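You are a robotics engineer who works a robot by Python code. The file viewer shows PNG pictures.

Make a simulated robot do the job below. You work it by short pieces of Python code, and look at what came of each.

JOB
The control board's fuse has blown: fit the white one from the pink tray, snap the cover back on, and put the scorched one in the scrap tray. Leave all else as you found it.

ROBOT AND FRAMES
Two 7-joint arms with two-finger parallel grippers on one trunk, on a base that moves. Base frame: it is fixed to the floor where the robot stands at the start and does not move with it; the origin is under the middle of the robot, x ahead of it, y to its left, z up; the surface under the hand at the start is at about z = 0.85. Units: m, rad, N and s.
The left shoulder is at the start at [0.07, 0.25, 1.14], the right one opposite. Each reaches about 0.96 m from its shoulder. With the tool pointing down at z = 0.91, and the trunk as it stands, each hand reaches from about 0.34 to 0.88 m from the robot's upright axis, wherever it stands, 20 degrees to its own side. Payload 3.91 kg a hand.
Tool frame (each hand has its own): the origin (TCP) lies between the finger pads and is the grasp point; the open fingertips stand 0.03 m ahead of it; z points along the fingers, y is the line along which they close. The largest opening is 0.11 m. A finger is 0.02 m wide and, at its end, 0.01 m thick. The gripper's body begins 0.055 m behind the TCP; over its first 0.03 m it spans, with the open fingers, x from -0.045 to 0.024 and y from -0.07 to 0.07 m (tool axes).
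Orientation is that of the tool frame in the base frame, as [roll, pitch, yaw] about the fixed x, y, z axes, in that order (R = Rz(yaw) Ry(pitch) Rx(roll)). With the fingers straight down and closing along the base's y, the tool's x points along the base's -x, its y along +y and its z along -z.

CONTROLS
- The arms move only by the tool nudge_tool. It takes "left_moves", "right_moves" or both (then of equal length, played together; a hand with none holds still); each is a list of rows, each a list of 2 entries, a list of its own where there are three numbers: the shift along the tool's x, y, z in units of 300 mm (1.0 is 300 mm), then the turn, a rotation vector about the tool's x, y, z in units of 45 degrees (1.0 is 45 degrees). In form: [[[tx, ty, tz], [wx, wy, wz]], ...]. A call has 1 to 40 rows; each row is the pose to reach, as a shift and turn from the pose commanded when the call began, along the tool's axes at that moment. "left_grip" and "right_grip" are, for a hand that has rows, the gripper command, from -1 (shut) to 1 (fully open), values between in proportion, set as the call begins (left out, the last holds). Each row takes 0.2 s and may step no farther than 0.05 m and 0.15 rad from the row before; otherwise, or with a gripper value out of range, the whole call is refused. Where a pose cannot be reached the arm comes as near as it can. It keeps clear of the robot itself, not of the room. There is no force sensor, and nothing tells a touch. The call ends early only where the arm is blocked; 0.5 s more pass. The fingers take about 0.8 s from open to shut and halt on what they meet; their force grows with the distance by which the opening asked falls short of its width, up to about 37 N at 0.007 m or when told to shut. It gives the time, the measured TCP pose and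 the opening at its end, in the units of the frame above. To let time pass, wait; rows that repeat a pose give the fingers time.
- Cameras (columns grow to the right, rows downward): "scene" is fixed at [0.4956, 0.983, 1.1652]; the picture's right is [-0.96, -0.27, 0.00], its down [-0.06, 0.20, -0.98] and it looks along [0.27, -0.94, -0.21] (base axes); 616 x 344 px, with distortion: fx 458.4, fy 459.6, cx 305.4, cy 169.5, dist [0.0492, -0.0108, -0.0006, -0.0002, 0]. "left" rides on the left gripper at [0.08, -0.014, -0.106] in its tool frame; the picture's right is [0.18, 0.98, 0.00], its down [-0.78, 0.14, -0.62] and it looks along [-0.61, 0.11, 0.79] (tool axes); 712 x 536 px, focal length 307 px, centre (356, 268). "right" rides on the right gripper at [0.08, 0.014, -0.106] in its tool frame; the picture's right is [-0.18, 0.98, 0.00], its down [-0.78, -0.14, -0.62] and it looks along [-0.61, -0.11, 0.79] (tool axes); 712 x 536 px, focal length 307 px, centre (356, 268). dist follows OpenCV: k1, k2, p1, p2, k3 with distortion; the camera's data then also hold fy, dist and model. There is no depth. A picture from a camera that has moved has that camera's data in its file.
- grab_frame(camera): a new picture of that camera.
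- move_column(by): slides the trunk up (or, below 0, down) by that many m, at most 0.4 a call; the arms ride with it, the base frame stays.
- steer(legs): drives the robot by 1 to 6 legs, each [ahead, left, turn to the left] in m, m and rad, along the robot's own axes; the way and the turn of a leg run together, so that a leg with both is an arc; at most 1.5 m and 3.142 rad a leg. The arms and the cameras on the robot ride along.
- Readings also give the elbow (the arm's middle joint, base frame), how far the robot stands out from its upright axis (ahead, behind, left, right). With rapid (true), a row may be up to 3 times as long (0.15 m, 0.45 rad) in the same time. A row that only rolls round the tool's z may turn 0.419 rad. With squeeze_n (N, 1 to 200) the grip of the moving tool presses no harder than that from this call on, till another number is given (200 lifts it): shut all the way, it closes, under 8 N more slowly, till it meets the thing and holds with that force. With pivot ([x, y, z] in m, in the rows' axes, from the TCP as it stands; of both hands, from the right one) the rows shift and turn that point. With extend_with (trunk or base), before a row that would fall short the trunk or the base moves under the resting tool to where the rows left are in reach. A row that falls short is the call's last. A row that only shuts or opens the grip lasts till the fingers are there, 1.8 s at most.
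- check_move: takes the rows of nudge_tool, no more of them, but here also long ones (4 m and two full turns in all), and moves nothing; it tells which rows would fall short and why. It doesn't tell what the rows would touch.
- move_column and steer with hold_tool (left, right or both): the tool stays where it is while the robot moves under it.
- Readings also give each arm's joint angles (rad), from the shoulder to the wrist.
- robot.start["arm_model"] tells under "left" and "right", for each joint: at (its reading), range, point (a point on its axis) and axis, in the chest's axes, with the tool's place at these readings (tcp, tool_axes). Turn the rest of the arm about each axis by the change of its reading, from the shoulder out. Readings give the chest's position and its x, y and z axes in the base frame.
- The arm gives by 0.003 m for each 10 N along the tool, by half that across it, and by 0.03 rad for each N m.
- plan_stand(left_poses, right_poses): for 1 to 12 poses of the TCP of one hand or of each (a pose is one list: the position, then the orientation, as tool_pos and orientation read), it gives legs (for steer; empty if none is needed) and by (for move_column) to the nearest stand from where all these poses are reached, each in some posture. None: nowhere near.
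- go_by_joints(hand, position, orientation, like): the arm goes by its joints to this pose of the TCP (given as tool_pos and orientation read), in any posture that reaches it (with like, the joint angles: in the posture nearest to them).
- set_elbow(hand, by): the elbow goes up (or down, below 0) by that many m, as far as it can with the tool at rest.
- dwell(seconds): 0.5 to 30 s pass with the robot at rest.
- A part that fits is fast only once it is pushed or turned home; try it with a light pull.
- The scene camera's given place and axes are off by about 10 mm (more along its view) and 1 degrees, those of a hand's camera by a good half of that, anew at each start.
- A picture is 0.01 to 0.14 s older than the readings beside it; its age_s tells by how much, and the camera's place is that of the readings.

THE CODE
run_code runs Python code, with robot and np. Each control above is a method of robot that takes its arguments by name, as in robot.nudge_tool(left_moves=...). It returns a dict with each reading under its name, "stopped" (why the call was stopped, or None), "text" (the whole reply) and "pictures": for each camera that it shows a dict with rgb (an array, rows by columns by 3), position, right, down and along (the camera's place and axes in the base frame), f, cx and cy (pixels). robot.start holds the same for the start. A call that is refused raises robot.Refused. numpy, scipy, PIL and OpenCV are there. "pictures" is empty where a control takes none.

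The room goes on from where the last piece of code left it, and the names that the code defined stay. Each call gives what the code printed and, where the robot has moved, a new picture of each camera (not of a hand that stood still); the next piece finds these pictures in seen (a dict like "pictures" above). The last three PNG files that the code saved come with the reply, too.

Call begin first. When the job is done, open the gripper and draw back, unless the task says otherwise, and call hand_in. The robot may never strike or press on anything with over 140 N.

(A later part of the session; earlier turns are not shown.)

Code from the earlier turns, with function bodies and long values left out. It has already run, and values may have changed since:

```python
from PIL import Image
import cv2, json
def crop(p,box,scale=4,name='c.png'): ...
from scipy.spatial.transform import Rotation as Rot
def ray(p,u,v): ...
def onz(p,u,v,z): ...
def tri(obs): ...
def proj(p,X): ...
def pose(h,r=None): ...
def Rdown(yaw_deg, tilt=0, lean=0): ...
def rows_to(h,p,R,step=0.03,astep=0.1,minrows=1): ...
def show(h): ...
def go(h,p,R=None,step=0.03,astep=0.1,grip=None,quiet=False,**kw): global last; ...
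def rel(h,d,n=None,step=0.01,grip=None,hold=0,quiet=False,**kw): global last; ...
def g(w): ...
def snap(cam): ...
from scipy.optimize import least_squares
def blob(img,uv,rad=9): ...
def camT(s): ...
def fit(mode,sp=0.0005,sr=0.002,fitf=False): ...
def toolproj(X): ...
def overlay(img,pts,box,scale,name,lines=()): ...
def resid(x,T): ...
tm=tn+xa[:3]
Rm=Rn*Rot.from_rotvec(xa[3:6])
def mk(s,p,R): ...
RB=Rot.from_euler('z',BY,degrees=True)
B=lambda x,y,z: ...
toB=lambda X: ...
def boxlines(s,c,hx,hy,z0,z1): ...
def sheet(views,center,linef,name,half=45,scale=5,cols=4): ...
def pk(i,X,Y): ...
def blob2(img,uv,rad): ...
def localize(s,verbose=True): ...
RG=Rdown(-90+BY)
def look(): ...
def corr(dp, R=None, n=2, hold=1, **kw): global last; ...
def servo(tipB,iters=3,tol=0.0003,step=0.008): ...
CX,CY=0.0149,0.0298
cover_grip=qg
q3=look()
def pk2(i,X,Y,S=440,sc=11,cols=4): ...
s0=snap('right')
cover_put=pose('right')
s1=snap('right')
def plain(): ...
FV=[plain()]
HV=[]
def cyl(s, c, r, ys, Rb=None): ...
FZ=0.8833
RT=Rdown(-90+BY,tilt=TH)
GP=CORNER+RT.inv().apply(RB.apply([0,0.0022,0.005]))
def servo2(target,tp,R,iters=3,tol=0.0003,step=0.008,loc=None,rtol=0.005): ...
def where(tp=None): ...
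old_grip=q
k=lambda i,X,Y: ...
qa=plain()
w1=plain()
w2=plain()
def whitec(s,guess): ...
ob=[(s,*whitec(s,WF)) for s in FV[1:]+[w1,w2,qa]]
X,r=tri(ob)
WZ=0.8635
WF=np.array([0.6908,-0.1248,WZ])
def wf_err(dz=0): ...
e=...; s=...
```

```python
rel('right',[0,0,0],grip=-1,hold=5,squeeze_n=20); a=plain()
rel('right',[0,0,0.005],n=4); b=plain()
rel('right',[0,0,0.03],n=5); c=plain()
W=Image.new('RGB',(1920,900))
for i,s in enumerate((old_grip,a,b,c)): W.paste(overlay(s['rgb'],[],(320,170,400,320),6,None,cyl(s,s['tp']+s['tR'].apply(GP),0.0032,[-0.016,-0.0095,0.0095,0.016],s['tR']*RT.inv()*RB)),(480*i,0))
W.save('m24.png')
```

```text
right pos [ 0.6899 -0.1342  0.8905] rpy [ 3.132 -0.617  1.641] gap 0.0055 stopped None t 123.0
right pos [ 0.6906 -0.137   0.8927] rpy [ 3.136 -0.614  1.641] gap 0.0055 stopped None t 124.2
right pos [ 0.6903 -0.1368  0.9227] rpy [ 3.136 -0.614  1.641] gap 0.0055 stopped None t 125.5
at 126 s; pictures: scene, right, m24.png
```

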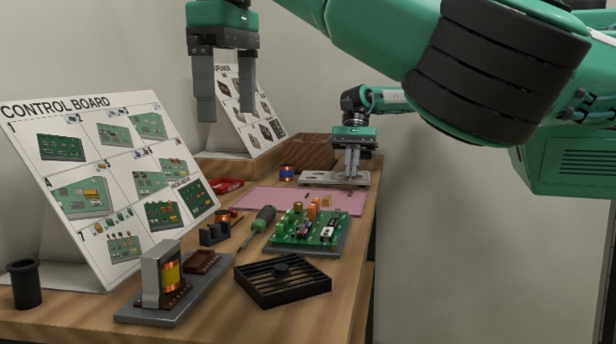

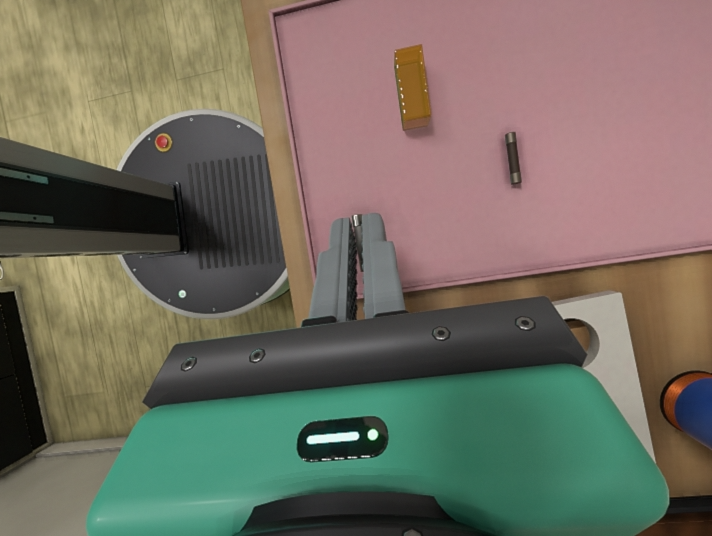

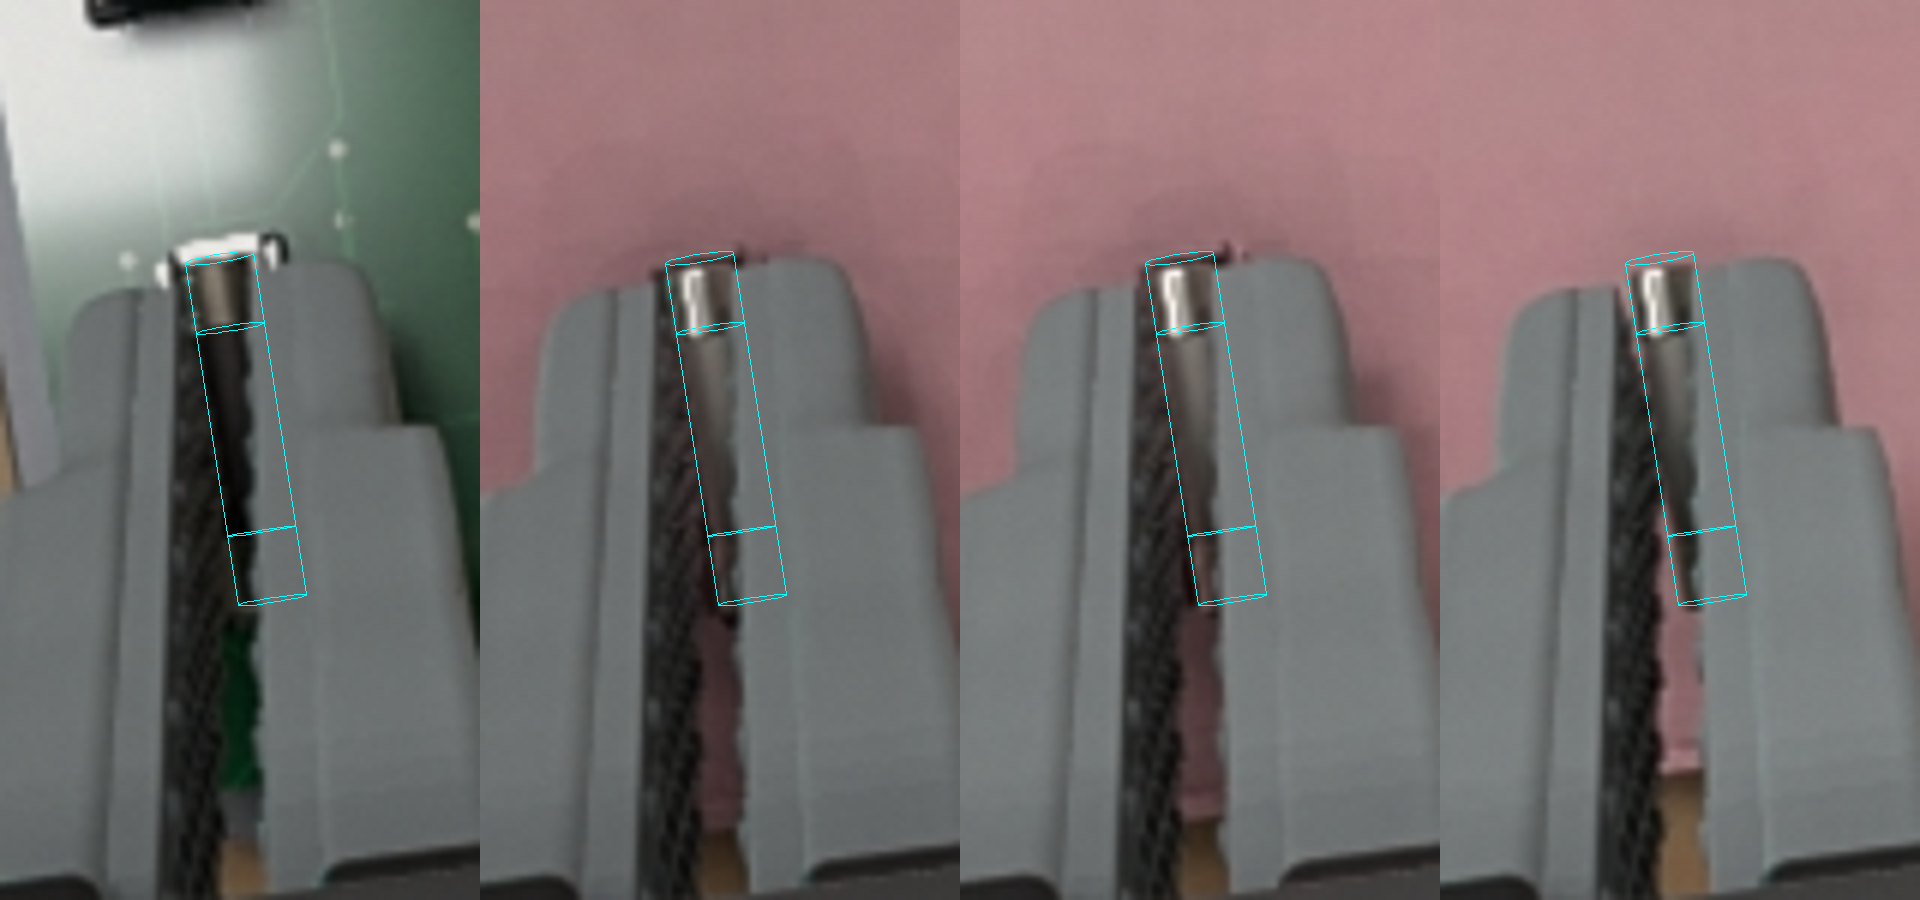

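```python
GW=GP+RT.inv().apply(RB.apply([0,-0.0006,0]))
rel('right',[0,0,0.045],step=0.015)
go('right',B(CX,CY-0.03,FZ+0.06)-RT.apply(GW),RT,step=0.02)
qe=localize(snap('right'),False)
go('right',B(CX,CY,FZ+0.03)-RT.apply(GW),RT,step=0.012)
def servo3(target,tp,R,iters=6,tol=0.0003,ztol=0.001,rtol=0.006,gain=0.7):
    for it in range(iters+1):
        q=localize(snap('right'),False)
        w=(q['tR'].inv()*R).as_rotvec(); e=target-(q['tp']+q['tR'].apply(tp)); eb=RB.inv().apply(e)
        print('  err mm',eb*1000,'rot',w)
        if it==iters or (np.abs(eb[:2]).max()<tol and abs(eb[2])<ztol and np.abs(w).max()<rtol): return q
        w=w*gain if np.abs(w).max()>=rtol else np.zeros(3)
        dp=np.where(np.abs(e)>0.002,e,e*gain)
        dp=dp-q['tR'].apply(np.cross(w,tp))
        corr(dp,w,n=max(1,int(np.ceil(np.linalg.norm(dp)/0.004))))
q=servo3(B(CX,CY,FZ+0.009),GW,RT)
W=Image.new('RGB',(1680,980))
W.paste(overlay(qe['rgb'],[],(305,130,425,270),7,None),(0,0))
W.paste(overlay(q['rgb'],[],(305,170,425,310),7,None,cyl(q,B(CX,CY,FZ+0.009),0.0032,[-0.016,-0.0095,0.0095,0.016])),(840,0)); W.save('m25.png')
```

```text
right pos [ 0.6889 -0.1365  0.9673] rpy [ 3.136 -0.614  1.641] gap 0.0055 stopped None t 126.7
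right pos [0.6818 0.0684 0.9701] rpy [ 3.141 -0.611  1.638] gap 0.0055 stopped None t 129.5
right pos [0.6752 0.093  0.9393] rpy [-3.141 -0.609  1.637] gap 0.0055 stopped None t 130.8
  err mm [  0.8008   1.5174 -21.1374] rot [ 0.0003  0.0004 -0.0019]
  err mm [ 1.3762 -0.1941  1.2931] rot [ 0.0007  0.001  -0.0021]
  err mm [ 0.2857 -0.0097  1.369 ] rot [ 0.0004  0.001  -0.0016]
  err mm [-0.0639  0.2481  0.1251] rot [ 0.0004  0.0015 -0.0013]
at 134 s; pictures: scene, right, m25.png
```

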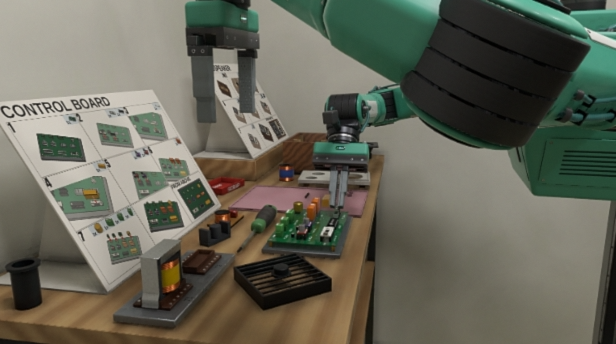

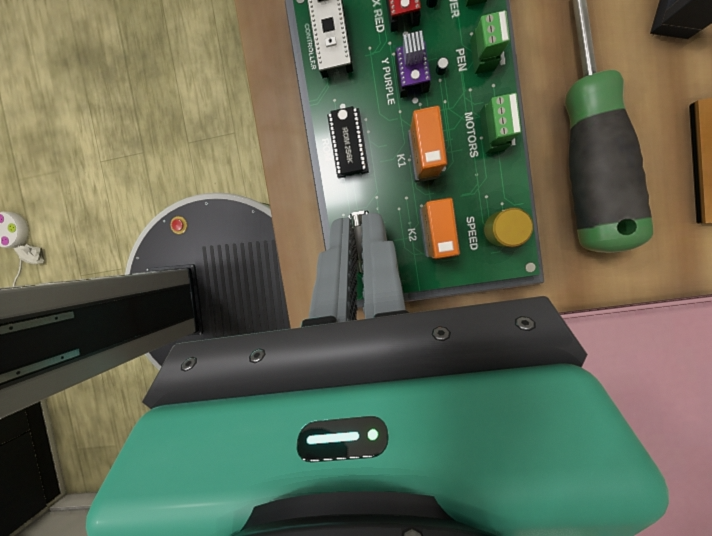

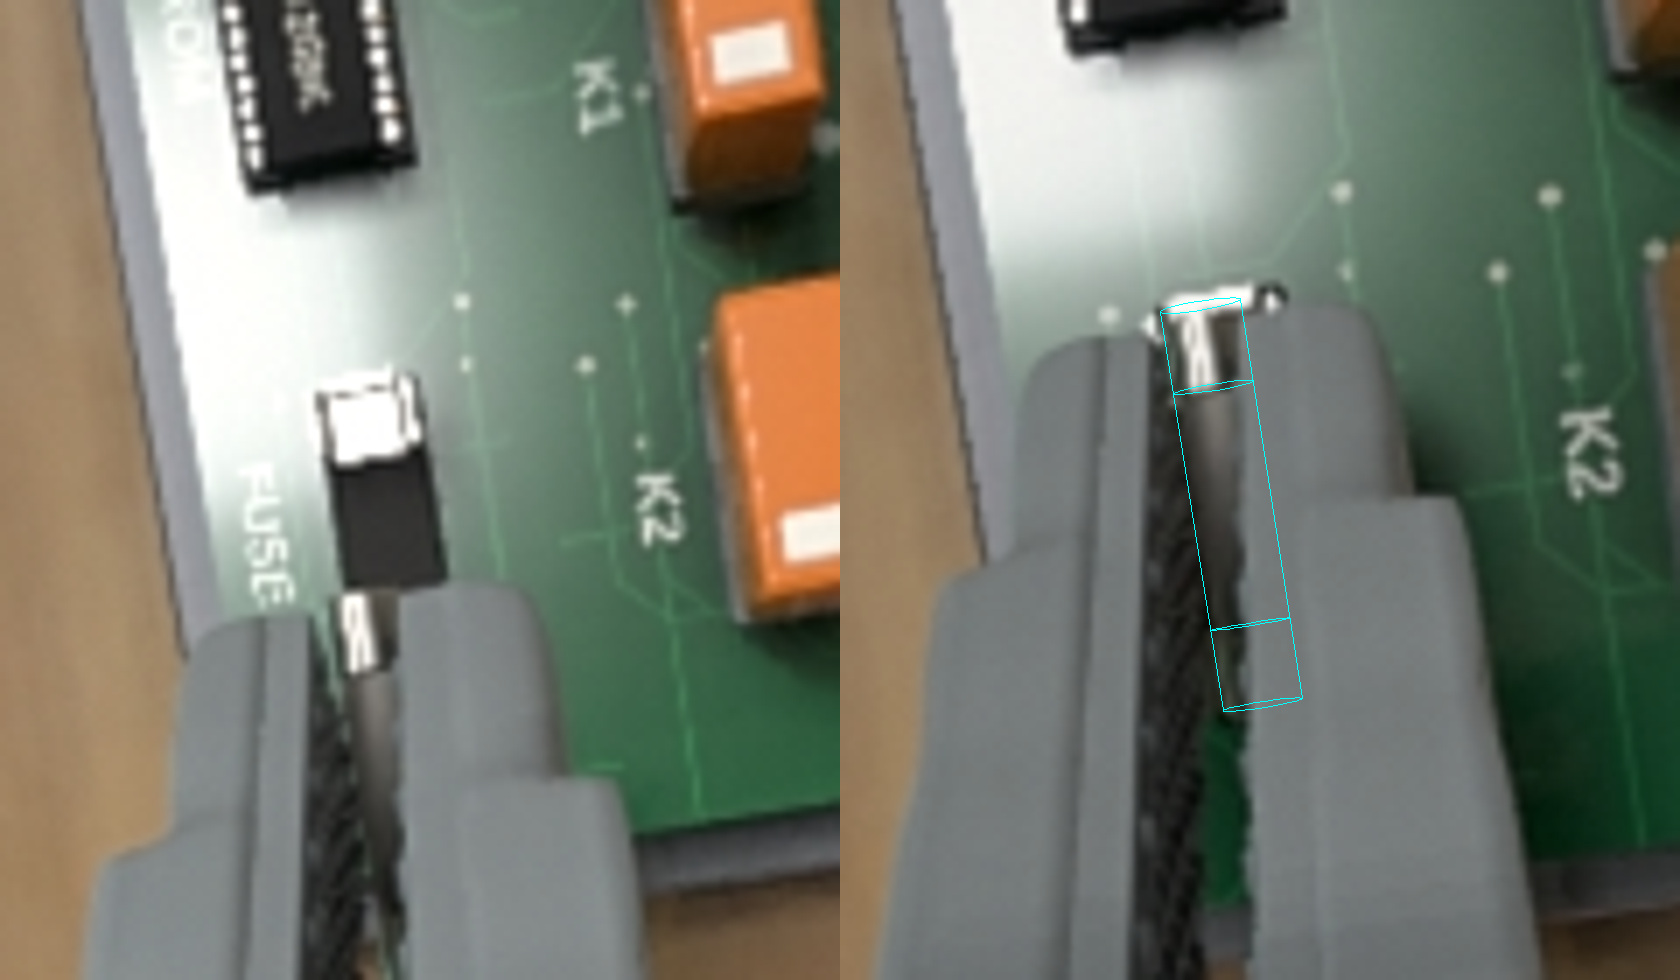

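```python
def offs(q,tp): return toB(q['tp']+q['tR'].apply(tp))-[CX,CY,FZ]
cz=offs(q,GW)[2]; ims=[]
for dz in (-0.003,-0.002,-0.0015,-0.0015):
    o=offs(q,GW); corr(RB.apply([-0.6*o[0],-0.6*o[1],dz]),n=2); cz+=dz
    print('cmd z',round(cz*1000,1),end=''); q=where(GW); ims.append(q)
W=Image.new('RGB',(1920,900))
for i,s in enumerate(ims): W.paste(overlay(s['rgb'],[],(320,170,400,320),6,None),(480*i,0))
W.save('m26.png')
```

```text
cmd z 5.9  point in holder frame mm [ 1.3626 -0.6131  5.6299] rot [-0.0009 -0.0003  0.0015] gap 0.0055
cmd z 3.9  point in holder frame mm [ 0.2101 -0.145   4.0998] rot [-0.0013 -0.0011  0.0009] gap 0.0055
cmd z 2.4  point in holder frame mm [-0.4155  0.2698  2.3073] rot [-0.0001 -0.0021  0.0025] gap 0.0055
cmd z 0.9  point in holder frame mm [0.0577 0.2606 1.9145] rot [-0.0039 -0.0005  0.0007] gap 0.0055
at 137 s; pictures: scene, right, m26.png
```

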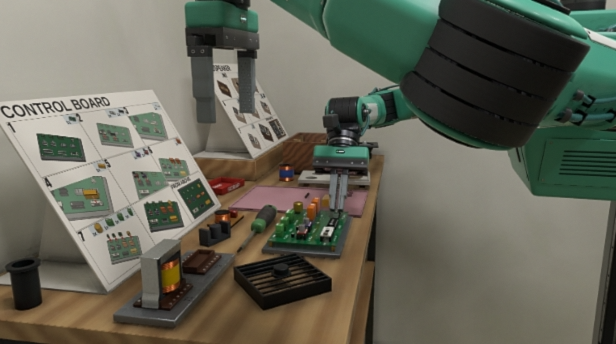

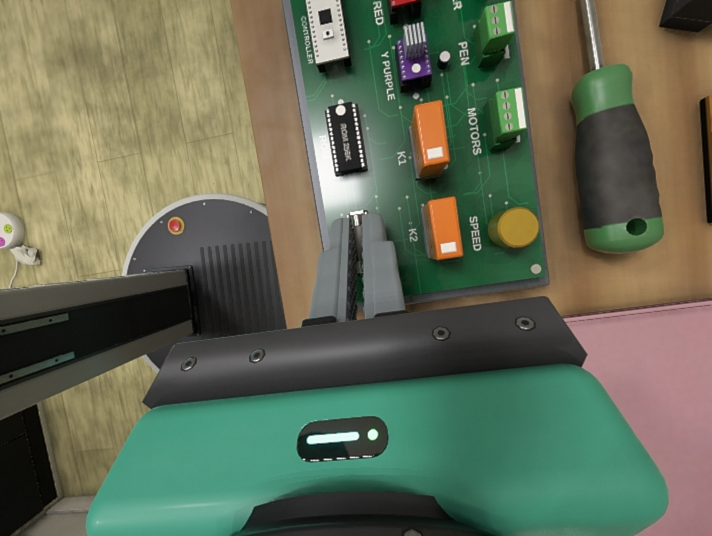

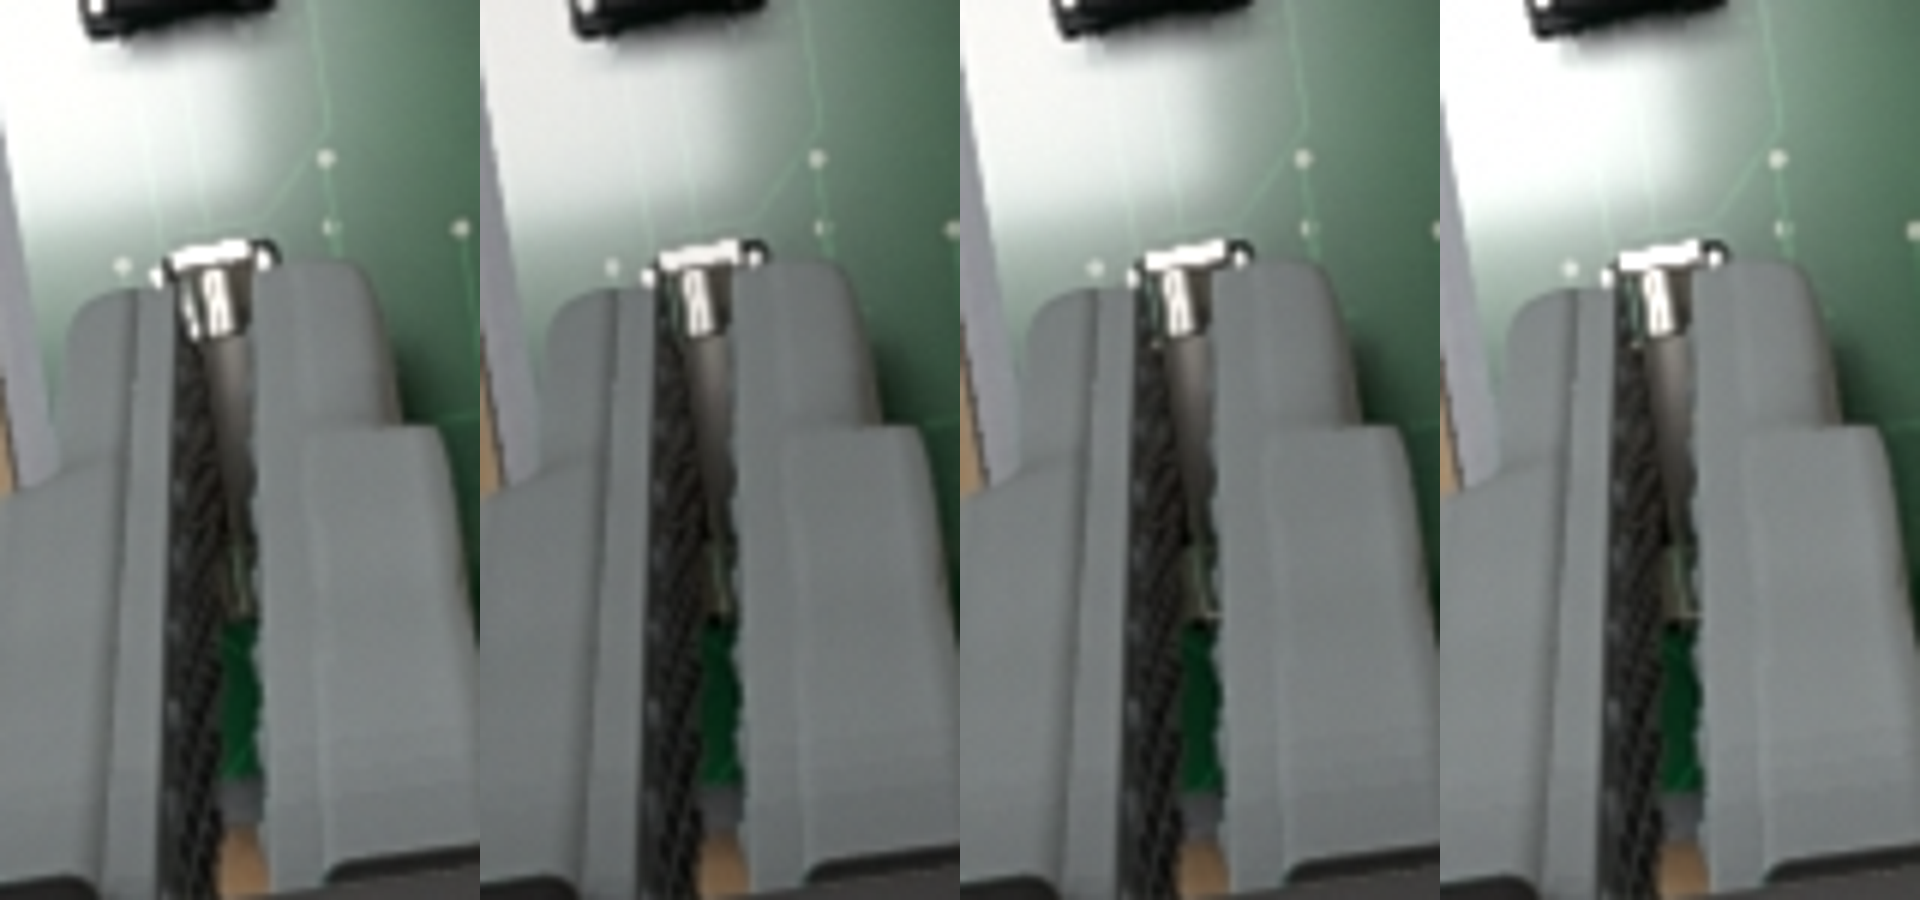

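```python
ims=[]
for dz in (-0.001,-0.001,-0.001,-0.001):
    corr(RB.apply([0,0,dz]),n=2); cz+=dz
    print('cmd z',round(cz*1000,1),end=''); q=where(GW); ims.append(q)
W=Image.new('RGB',(1920,900))
for i,s in enumerate(ims): W.paste(overlay(s['rgb'],[],(320,170,400,320),6,None),(480*i,0))
W.save('m27.png')
```

```text
cmd z -0.1  point in holder frame mm [0.0616 0.2637 1.8946] rot [-0.0038  0.0009  0.0003] gap 0.0055
cmd z -1.1  point in holder frame mm [0.0825 0.2351 1.8476] rot [-0.0042  0.0033 -0.0007] gap 0.0055
cmd z -2.1  point in holder frame mm [0.0916 0.2349 1.8154] rot [-0.0046  0.0047 -0.0012] gap 0.0055
cmd z -3.1  point in holder frame mm [0.0623 0.228  1.8897] rot [-0.0072  0.0041 -0.0003] gap 0.0055
at 140 s; pictures: scene, m27.png
```

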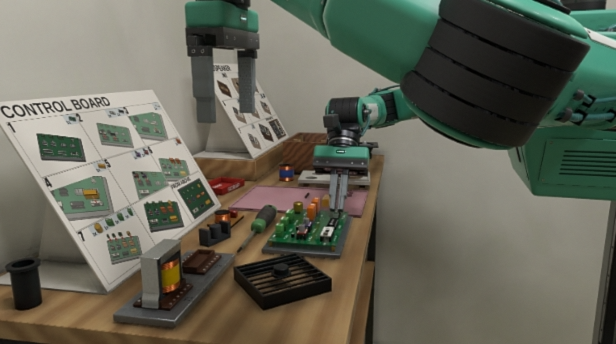

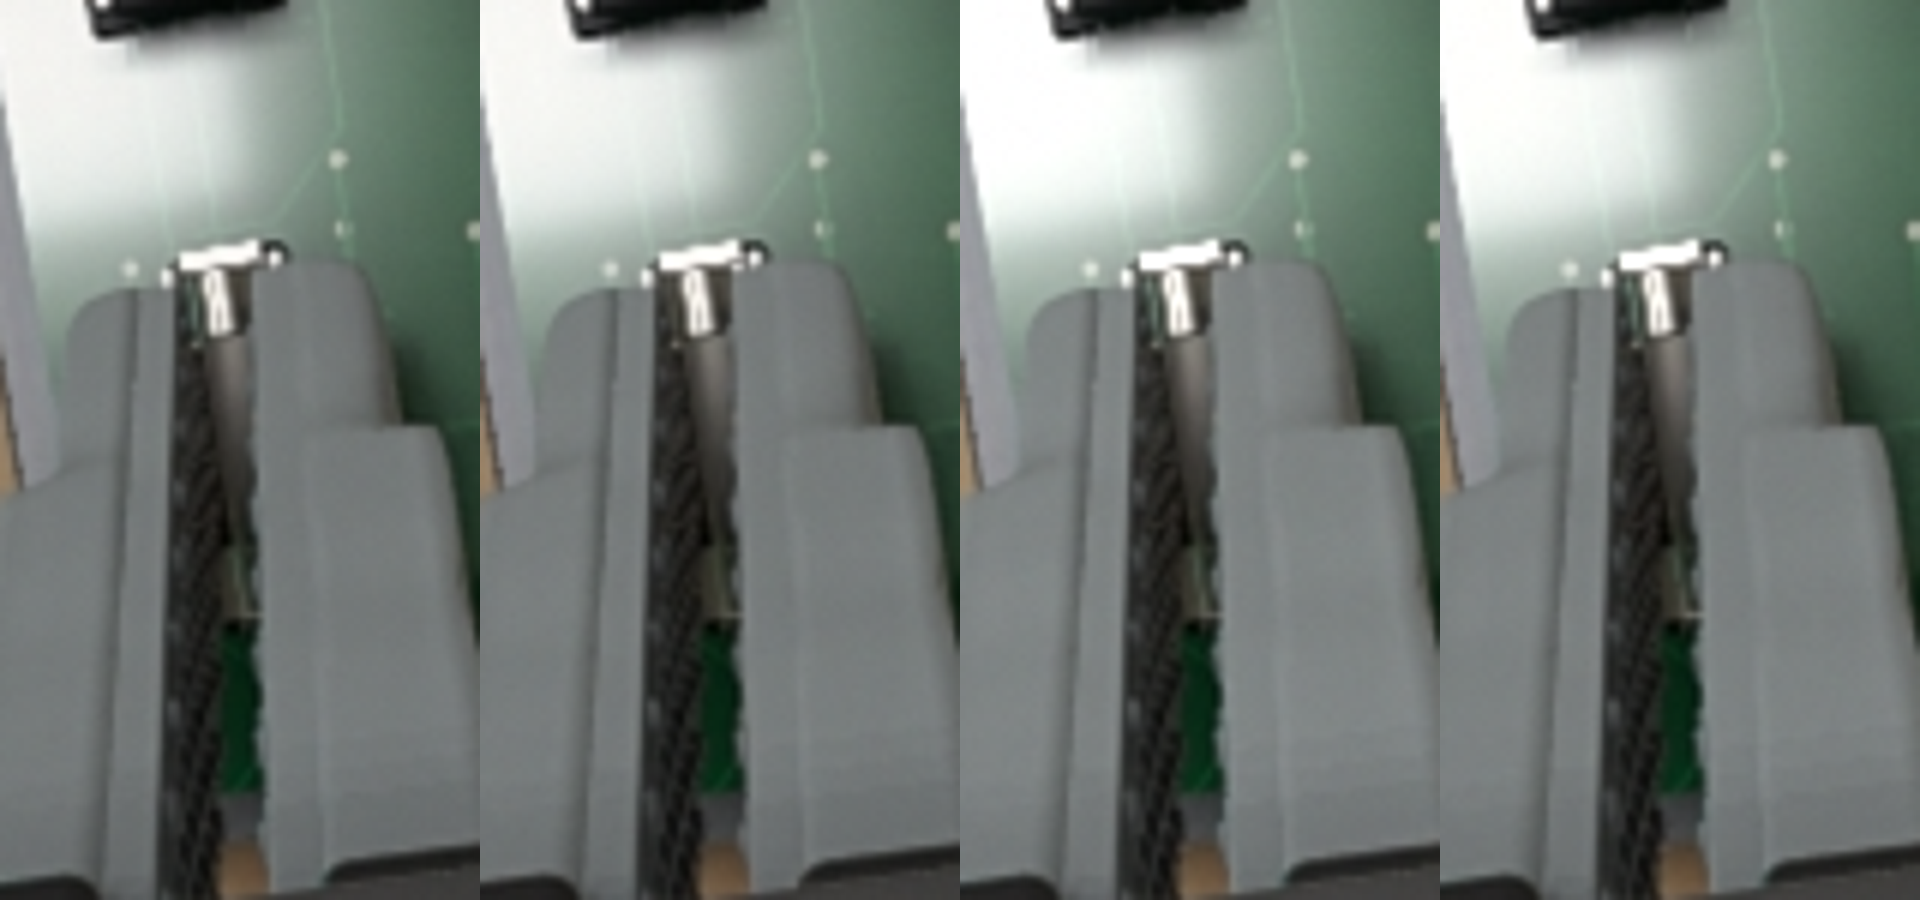

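```python
for dz in (0.003,0.0015,0.0008,0.0007,0.0007):
    corr(RB.apply([0,0,dz]),n=2); cz+=dz
    print('cmd z',round(cz*1000,1),end=''); q=where(GW)
    if offs(q,GW)[2]>0.0026: break
```

```text
cmd z -0.1  point in holder frame mm [0.0461 0.2619 1.9586] rot [-0.0058  0.0021  0.0009] gap 0.0055
cmd z 1.4  point in holder frame mm [0.0494 0.277  1.9556] rot [-0.0045 -0.002   0.0014] gap 0.0055
cmd z 2.2  point in holder frame mm [0.0255 0.2688 1.9532] rot [-0.0057 -0.0013  0.001 ] gap 0.0055
cmd z 2.9  point in holder frame mm [0.0553 0.292  1.9303] rot [-0.0027 -0.0025  0.0017] gap 0.0055
cmd z 3.6  point in holder frame mm [0.0716 0.2827 1.932 ] rot [-0.0028 -0.0046  0.0021] gap 0.0055
at 143 s; pictures: scene
```

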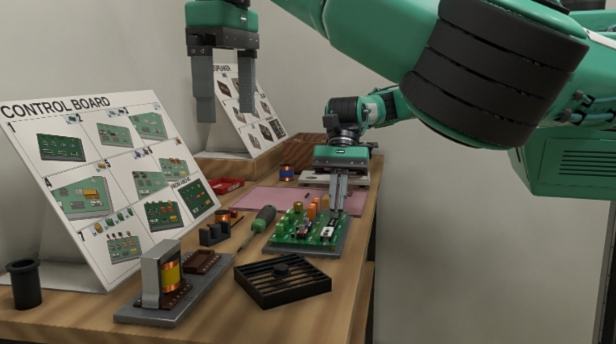

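```python
corr(RB.apply([0,0,-0.0025]),n=2); q=where(GW)
rel('right',[0,0,0],grip=g(0.02),hold=4); q0=where(GW)
rel('right',[0,0,0.045],step=0.01)
NV=[q0]
go('right',[0.67,0.10,0.96],RG,step=0.02,astep=0.09,grip=g(0.06),quiet=True)
for p_,R__ in [([0.665,0.11,0.95],Rdown(-45,tilt=-15)),([0.665,0.105,0.95],Rdown(0,tilt=-25))]:
    go('right',p_,R__,step=0.025,astep=0.09,quiet=True); NV.append(look())
sheet(NV+[old_grip,HV[2],HV[1]],B(CX,CY,0.88),lambda s:cyl(s,B(CX,CY,FZ),0.0032,[-0.016,-0.0095,0.0095,0.016]),'m28.png',half=42,scale=7,cols=3)
```

```text
point in holder frame mm [0.0667 0.2798 1.9323] rot [-0.0033 -0.0041  0.0015] gap 0.0055
right pos [0.6754 0.0949 0.91  ] rpy [ 3.142 -0.608  1.635] gap 0.0203 stopped None t 145.2
  point in holder frame mm [-1.2377  0.0513  2.3026] rot [-0.0026 -0.0044  0.0023] gap 0.0203
right pos [0.6754 0.0946 0.9555] rpy [ 3.142 -0.608  1.635] gap 0.0203 stopped None t 146.6
marks 12 rms 0.06 corr [-0.001  -0.0003  0.0006] tipB [0.0105 0.0282 0.9216] rot err [-0.0913 -0.2424 -0.7181]
marks 13 rms 0.14 corr [-0.0004 -0.0005  0.0003] tipB [0.0154 0.0285 0.9212] rot err [-0.3245 -0.3469 -1.4717]
0 (np.int64(322), np.int64(200)); 1 (np.int64(320), np.int64(142)); 2 (np.int64(313), np.int64(131)); 3 (np.int64(319), np.int64(200)); 4 (np.int64(323), np.int64(143)); 5 (np.int64(312), np.int64(125));
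at 153 s; pictures: scene, right, m28.png
```

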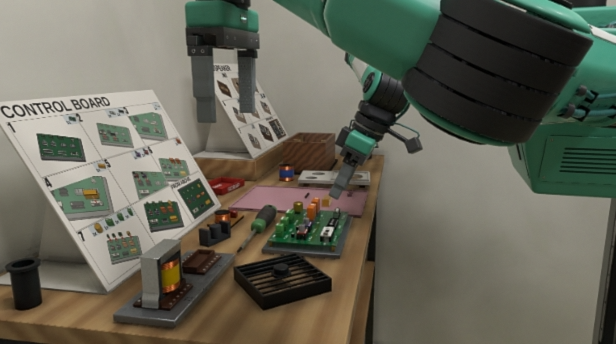

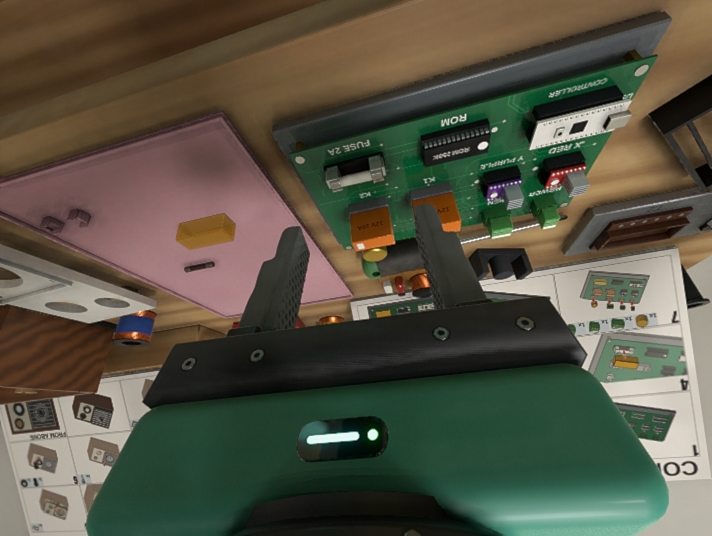

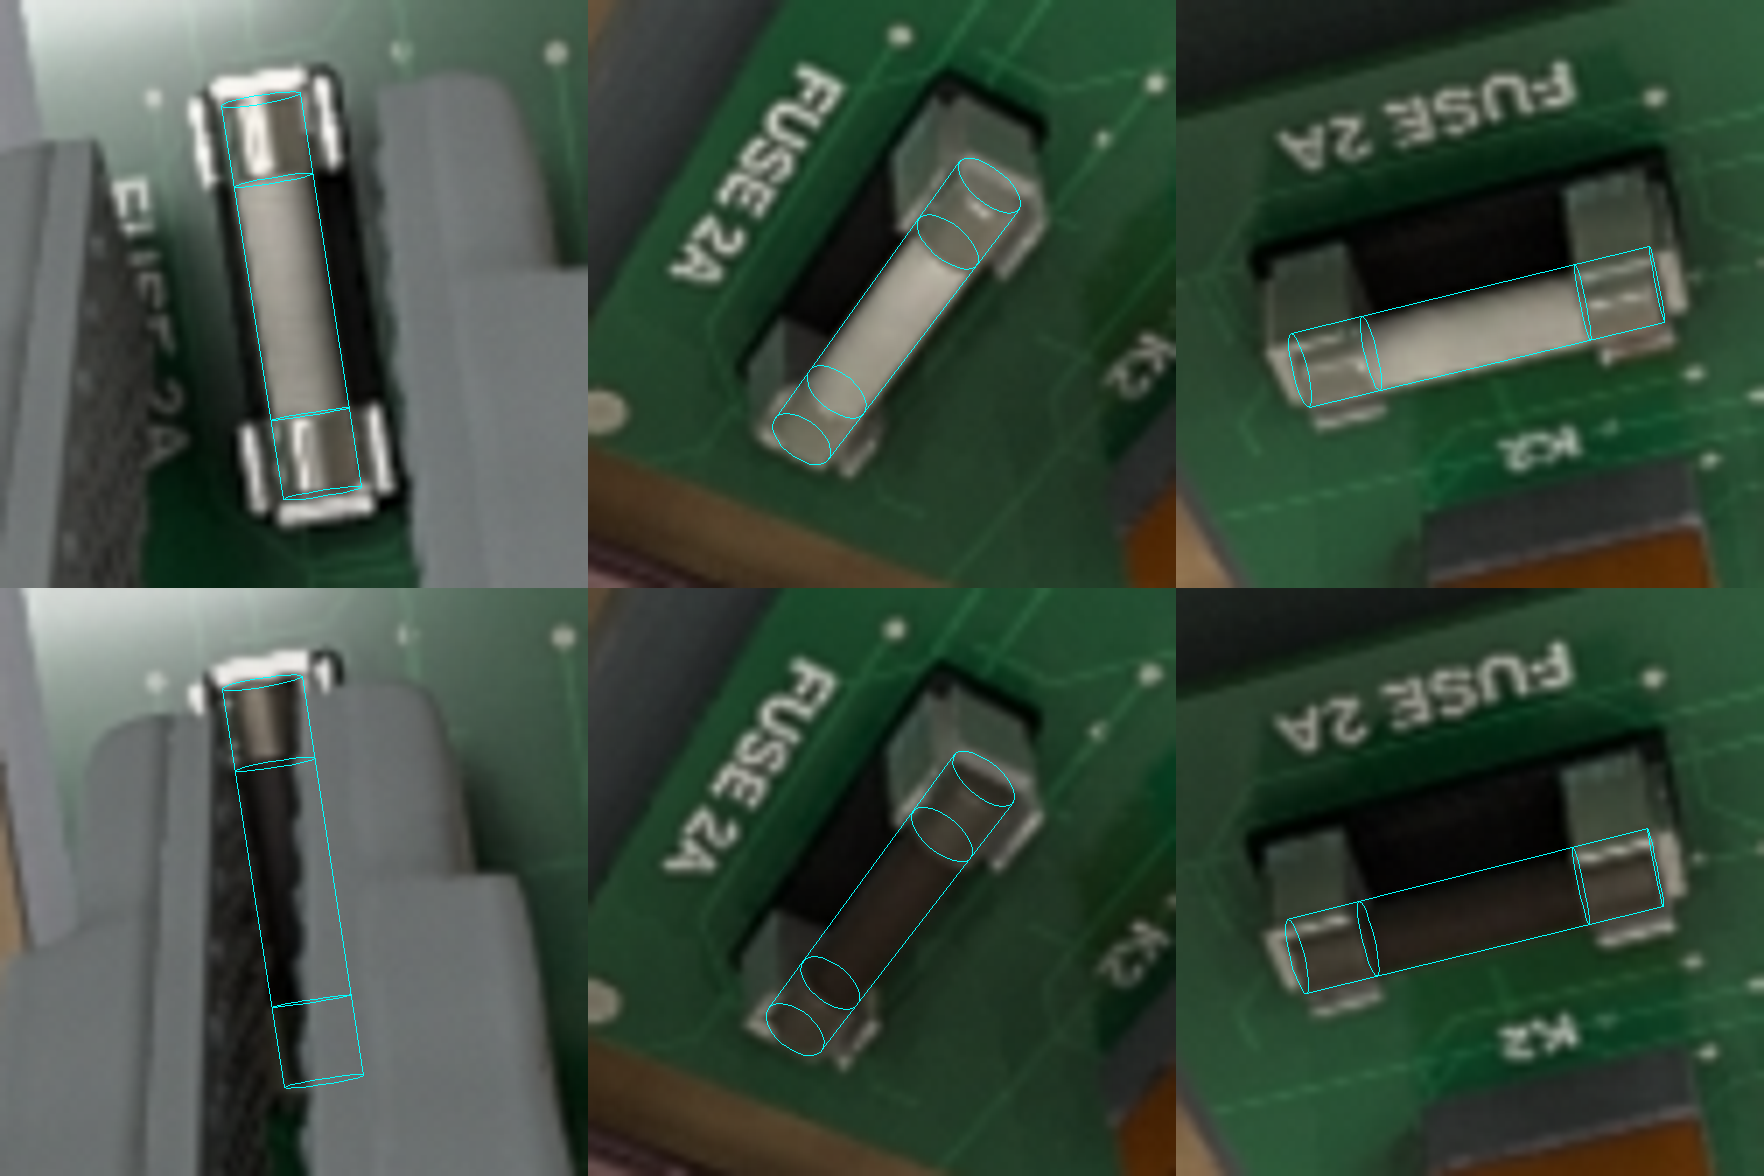

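```python
go('right',[0.69,0.04,0.985],Rdown(-45),step=0.02,astep=0.09,quiet=True)
pc,Rc=cover_put
go('right',pc+[0,0,0.06],Rc,step=0.02,astep=0.09,grip=g(0.032))
go('right',pc+[0,0,0.025],Rc,step=0.012)
c1=plain()
def coverlines(s,c,R,h=0.017):
    V={(i,j,k):proj(s,c+R.apply([i*0.0082,j*0.0213,k*h])) for i in(-1,1) for j in(-1,1) for k in(0,1)}
    return [(V[a],V[b]) for a in V for b in V if a<b and sum(x!=y for x,y in zip(a,b))==1]
# the cover's pose in the hand as it was taken off
CT=cover_grip['tR'].inv().apply(B(CX,CY,0.872)-cover_grip['tp']); CR=cover_grip['tR'].inv()*RB
print(CT)
cc=pc+Rc.apply(CT); cR=Rc*CR; print(cc,cR.as_rotvec())
overlay(c1['rgb'],[],(290,150,430,290),7,'m29.png',coverlines(c1,cc,cR))
```

```text
right pos [ 0.7289 -0.0309  0.9466] rpy [-3.138 -0.001  1.625] gap 0.0325 stopped None t 157.5
right pos [ 0.7289 -0.0306  0.9141] rpy [ 3.14  -0.001  1.639] gap 0.0325 stopped None t 158.4
[ 0.0003 -0.      0.0348]
[ 0.729  -0.0303  0.8533] [ 0.0023 -0.0057  0.0581]
at 158 s; pictures: scene, right, m29.png
```

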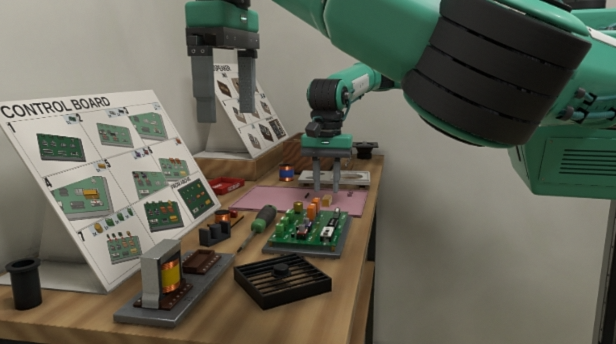

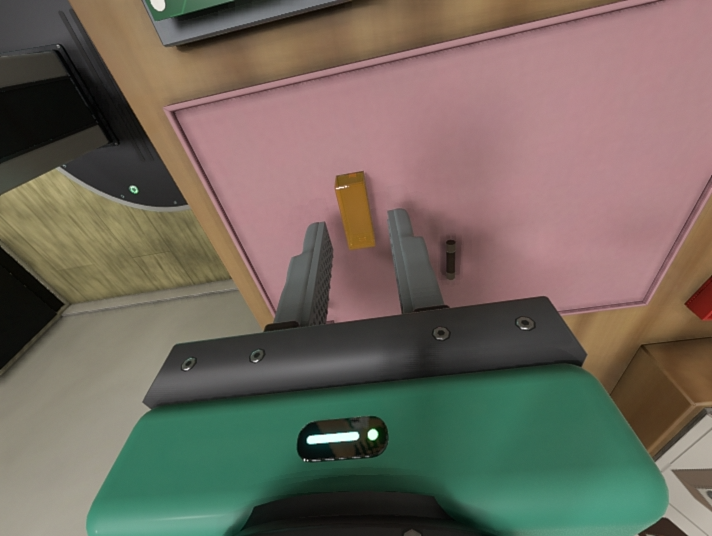

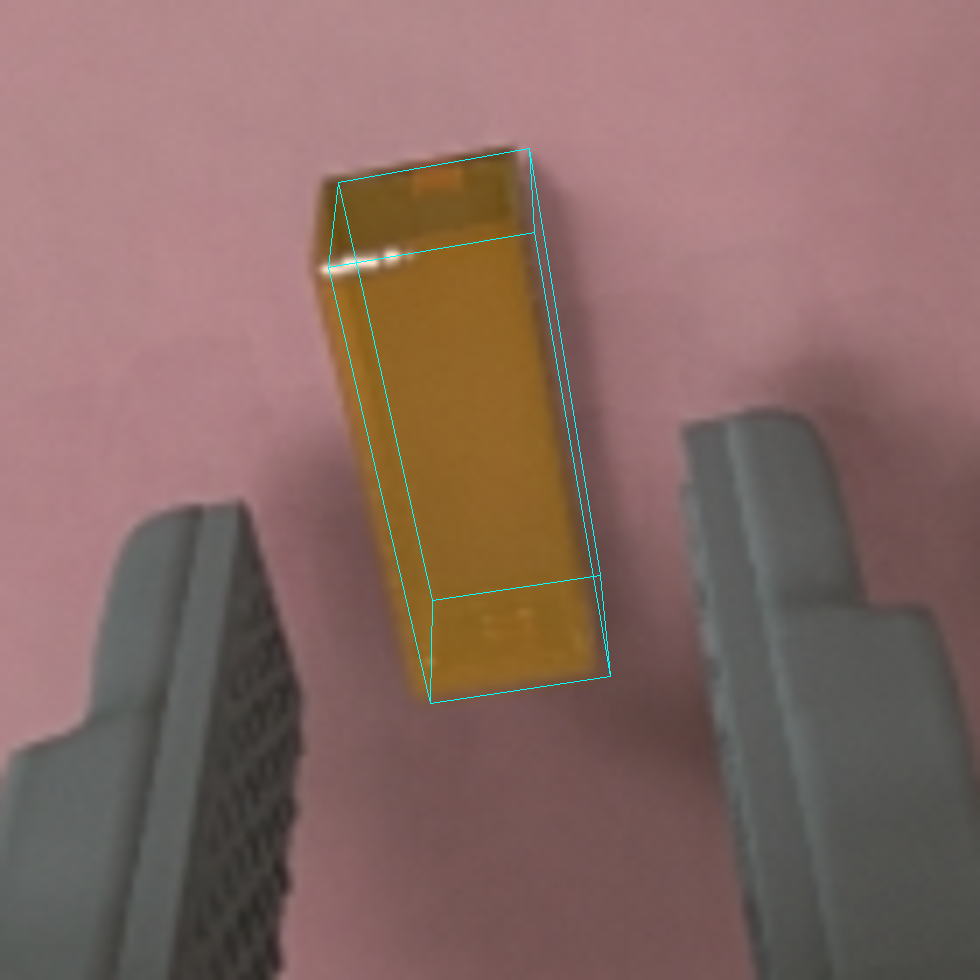

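```python
from scipy.ndimage import map_coordinates
from scipy.spatial import ConvexHull
HC={'position':tm,'right':Rm.as_matrix()[:,0],'down':Rm.as_matrix()[:,1],'along':Rm.as_matrix()[:,2],'f':306.7,'cx':355.5,'cy':267.5}
VV=np.array([[i*0.0082,j*0.0213,k*0.017] for i in(-1,1) for j in(-1,1) for k in(0,1)])
def fitcover(img,x0=np.zeros(4),rng=5):
    I=cv2.GaussianBlur(img[...,2].astype(np.float32)/(img[...,0].astype(np.float32)+5),(0,0),0.6)
    x=np.array(x0,float)
    PP=lambda x:np.array([proj(HC,CT+CR.apply(x[:3])+(CR*Rot.from_rotvec([0,0,x[3]])).apply(v)) for v in VV])
    for it in range(4):
        Pq=PP(x); h=ConvexHull(Pq).vertices; M=[]; cen=Pq.mean(0)
        for a,b in zip(h,np.roll(h,-1)):
            d=Pq[b]-Pq[a]; L=np.linalg.norm(d); n=np.array([d[1],-d[0]])/L
            if n@(Pq[a]-cen)<0: n=-n
            for t in np.arange(2.5,L-2.5,1.5)/L:
                p=Pq[a]+t*d; ss=np.arange(-rng,rng+.01,.25) if it<2 else np.arange(-2.5,2.51,.25)
                v=map_coordinates(I,[p[1]+ss*n[1],p[0]+ss*n[0]],order=1); gr=np.gradient(v); gr=np.clip(gr-0.4*gr.max(),0,None)
                if gr.sum()>0: M.append((a,b,t,n,p+n*(gr@ss/gr.sum())))
        def res(x):
            Q=PP(x); return np.array([(Q[a]+t*(Q[b]-Q[a])-m)@n for a,b,t,n,m in M])
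        r=least_squares(res,x,loss='soft_l1',f_scale=0.3,x_scale=[1e-3]*3+[1e-2]); x=r.x
    return x,np.sqrt(np.mean(r.fun**2))
xr,e_=fitcover(s1['rgb']); print('release ref',xr,e_)
xg,e_=fitcover(s0['rgb']); print('gripped ref',xg,e_)
x,e_=fitcover(c1['rgb'],[-0.001,0,-0.025,0]); print('now',x,e_)
for it in range(5):
    d=x-xr; R0=pose('right')[1]
    if it and np.abs(d[:3]).max()<0.0004: break
    gain=1 if it==0 else 0.7
    corr((R0*CR).apply(d[:3]*gain),np.array([0,0,-d[3]*gain]) if abs(d[3])>0.005 else None,n=5 if it==0 else 1)
    c2=plain(); x,e_=fitcover(c2['rgb'],xr); print('now',(x-xr),e_); 
show('right')
overlay(c2['rgb'],[],(290,170,430,310),7,'m30.png',coverlines(HC,CT,CR))
```

```text
release ref [-0.0008 -0.001  -0.0006 -0.0026] 0.3844936280992208
gripped ref [-0.001  -0.0015 -0.0015 -0.0286] 0.7699768402634306
now [-0.002  -0.0008 -0.0263 -0.0089] 0.27432684234297633
now [ 0.      0.0027  0.0015 -0.0032] 0.3759878466328989
now [-0.0007 -0.0003  0.0001 -0.003 ] 0.3778673291697698
now [ 0.0005 -0.0005  0.0001 -0.0026] 0.36145726331191075
now [ 0.0002 -0.0002  0.0007 -0.004 ] 0.3491090651499072
now [ 0.001   0.0006 -0.0001 -0.0042] 0.3452330928405638
right pos [ 0.7267 -0.0305  0.8887] rpy [3.139 0.002 1.627] gap 0.0325 stopped None t 161.8
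at 162 s; pictures: scene, right, m30.png
```

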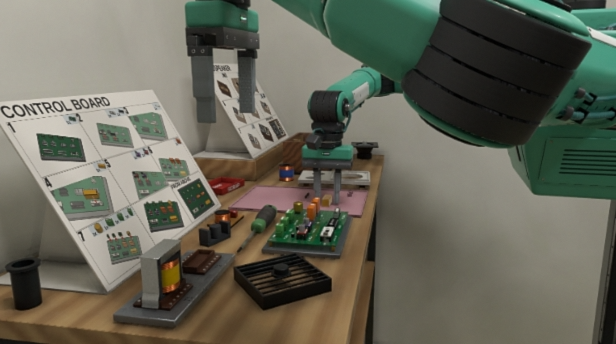

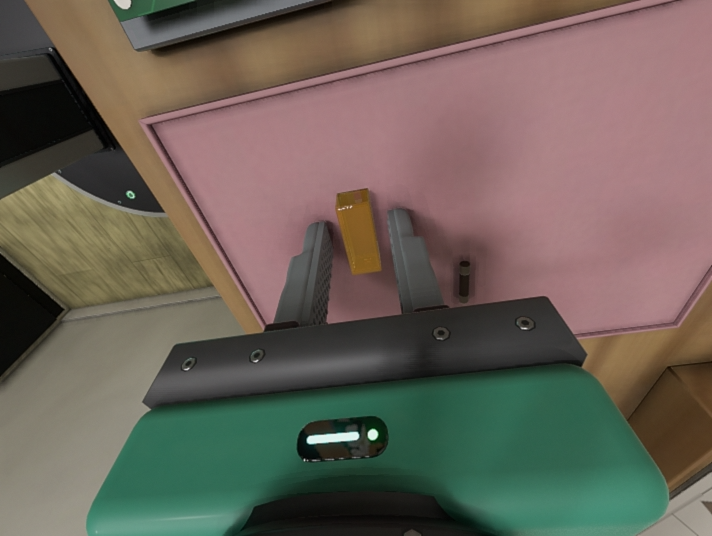

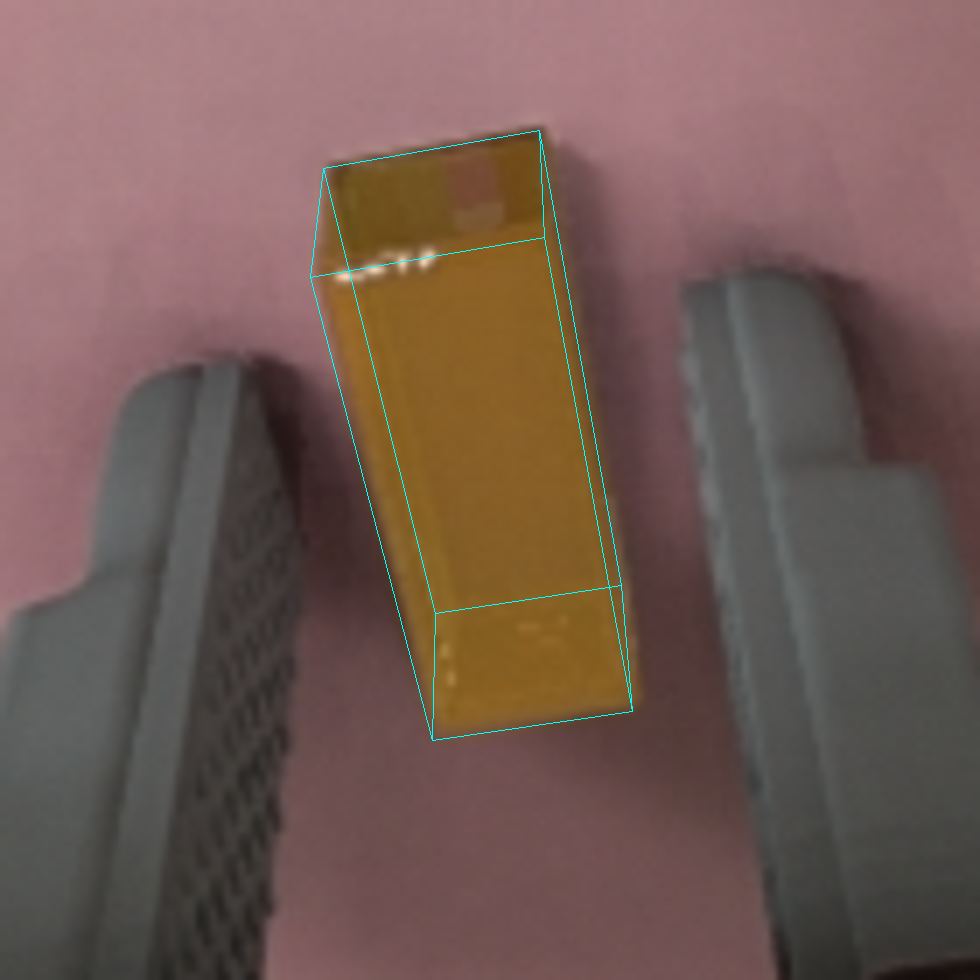

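```python
rel('right',[0,0,0],grip=-1,hold=5,squeeze_n=20); c3=plain()
rel('right',[0,0,0.06],step=0.012); c4=plain()
print('ref low',fitcover(s0['rgb'],xr),'now low',fitcover(c3['rgb'],xr))
print('ref high',fitcover(q3['rgb'],xr),'now high',fitcover(c4['rgb'],xr))
W=Image.new('RGB',(1920,960))
for i,s in enumerate((s0,c3,c4)): W.paste(overlay(s['rgb'],[],(320,175,400,295),8,None,coverlines(HC,CT,CR)),(640*i,0))
W.save('m31.png')
W=Image.new('RGB',(1600,600))
for i,s in enumerate((s0,c3)): W.paste(overlay(s['rgb'],[],(100,0,260,150),4,None),(800*i,0))
W.save('m32.png')
```

```text
right pos [ 0.7278 -0.0308  0.8892] rpy [3.139 0.007 1.628] gap 0.0164 stopped None t 164.0
right pos [ 0.7268 -0.0311  0.9495] rpy [3.139 0.007 1.628] gap 0.0164 stopped None t 165.6
ref low (array([-0.001 , -0.0015, -0.0015, -0.0286]), np.float64(0.7699785988065452)) now low (array([-0.0009, -0.001 , -0.0018, -0.0279]), np.float64(0.7429693042103308))
ref high (array([-0.0009, -0.0012, -0.0012, -0.0369]), np.float64(0.7316816577044728)) now high (array([-0.0009, -0.0007, -0.0016, -0.0308]), np.float64(0.7461569833942991))
at 166 s; pictures: scene, right, m31.png, m32.png
```

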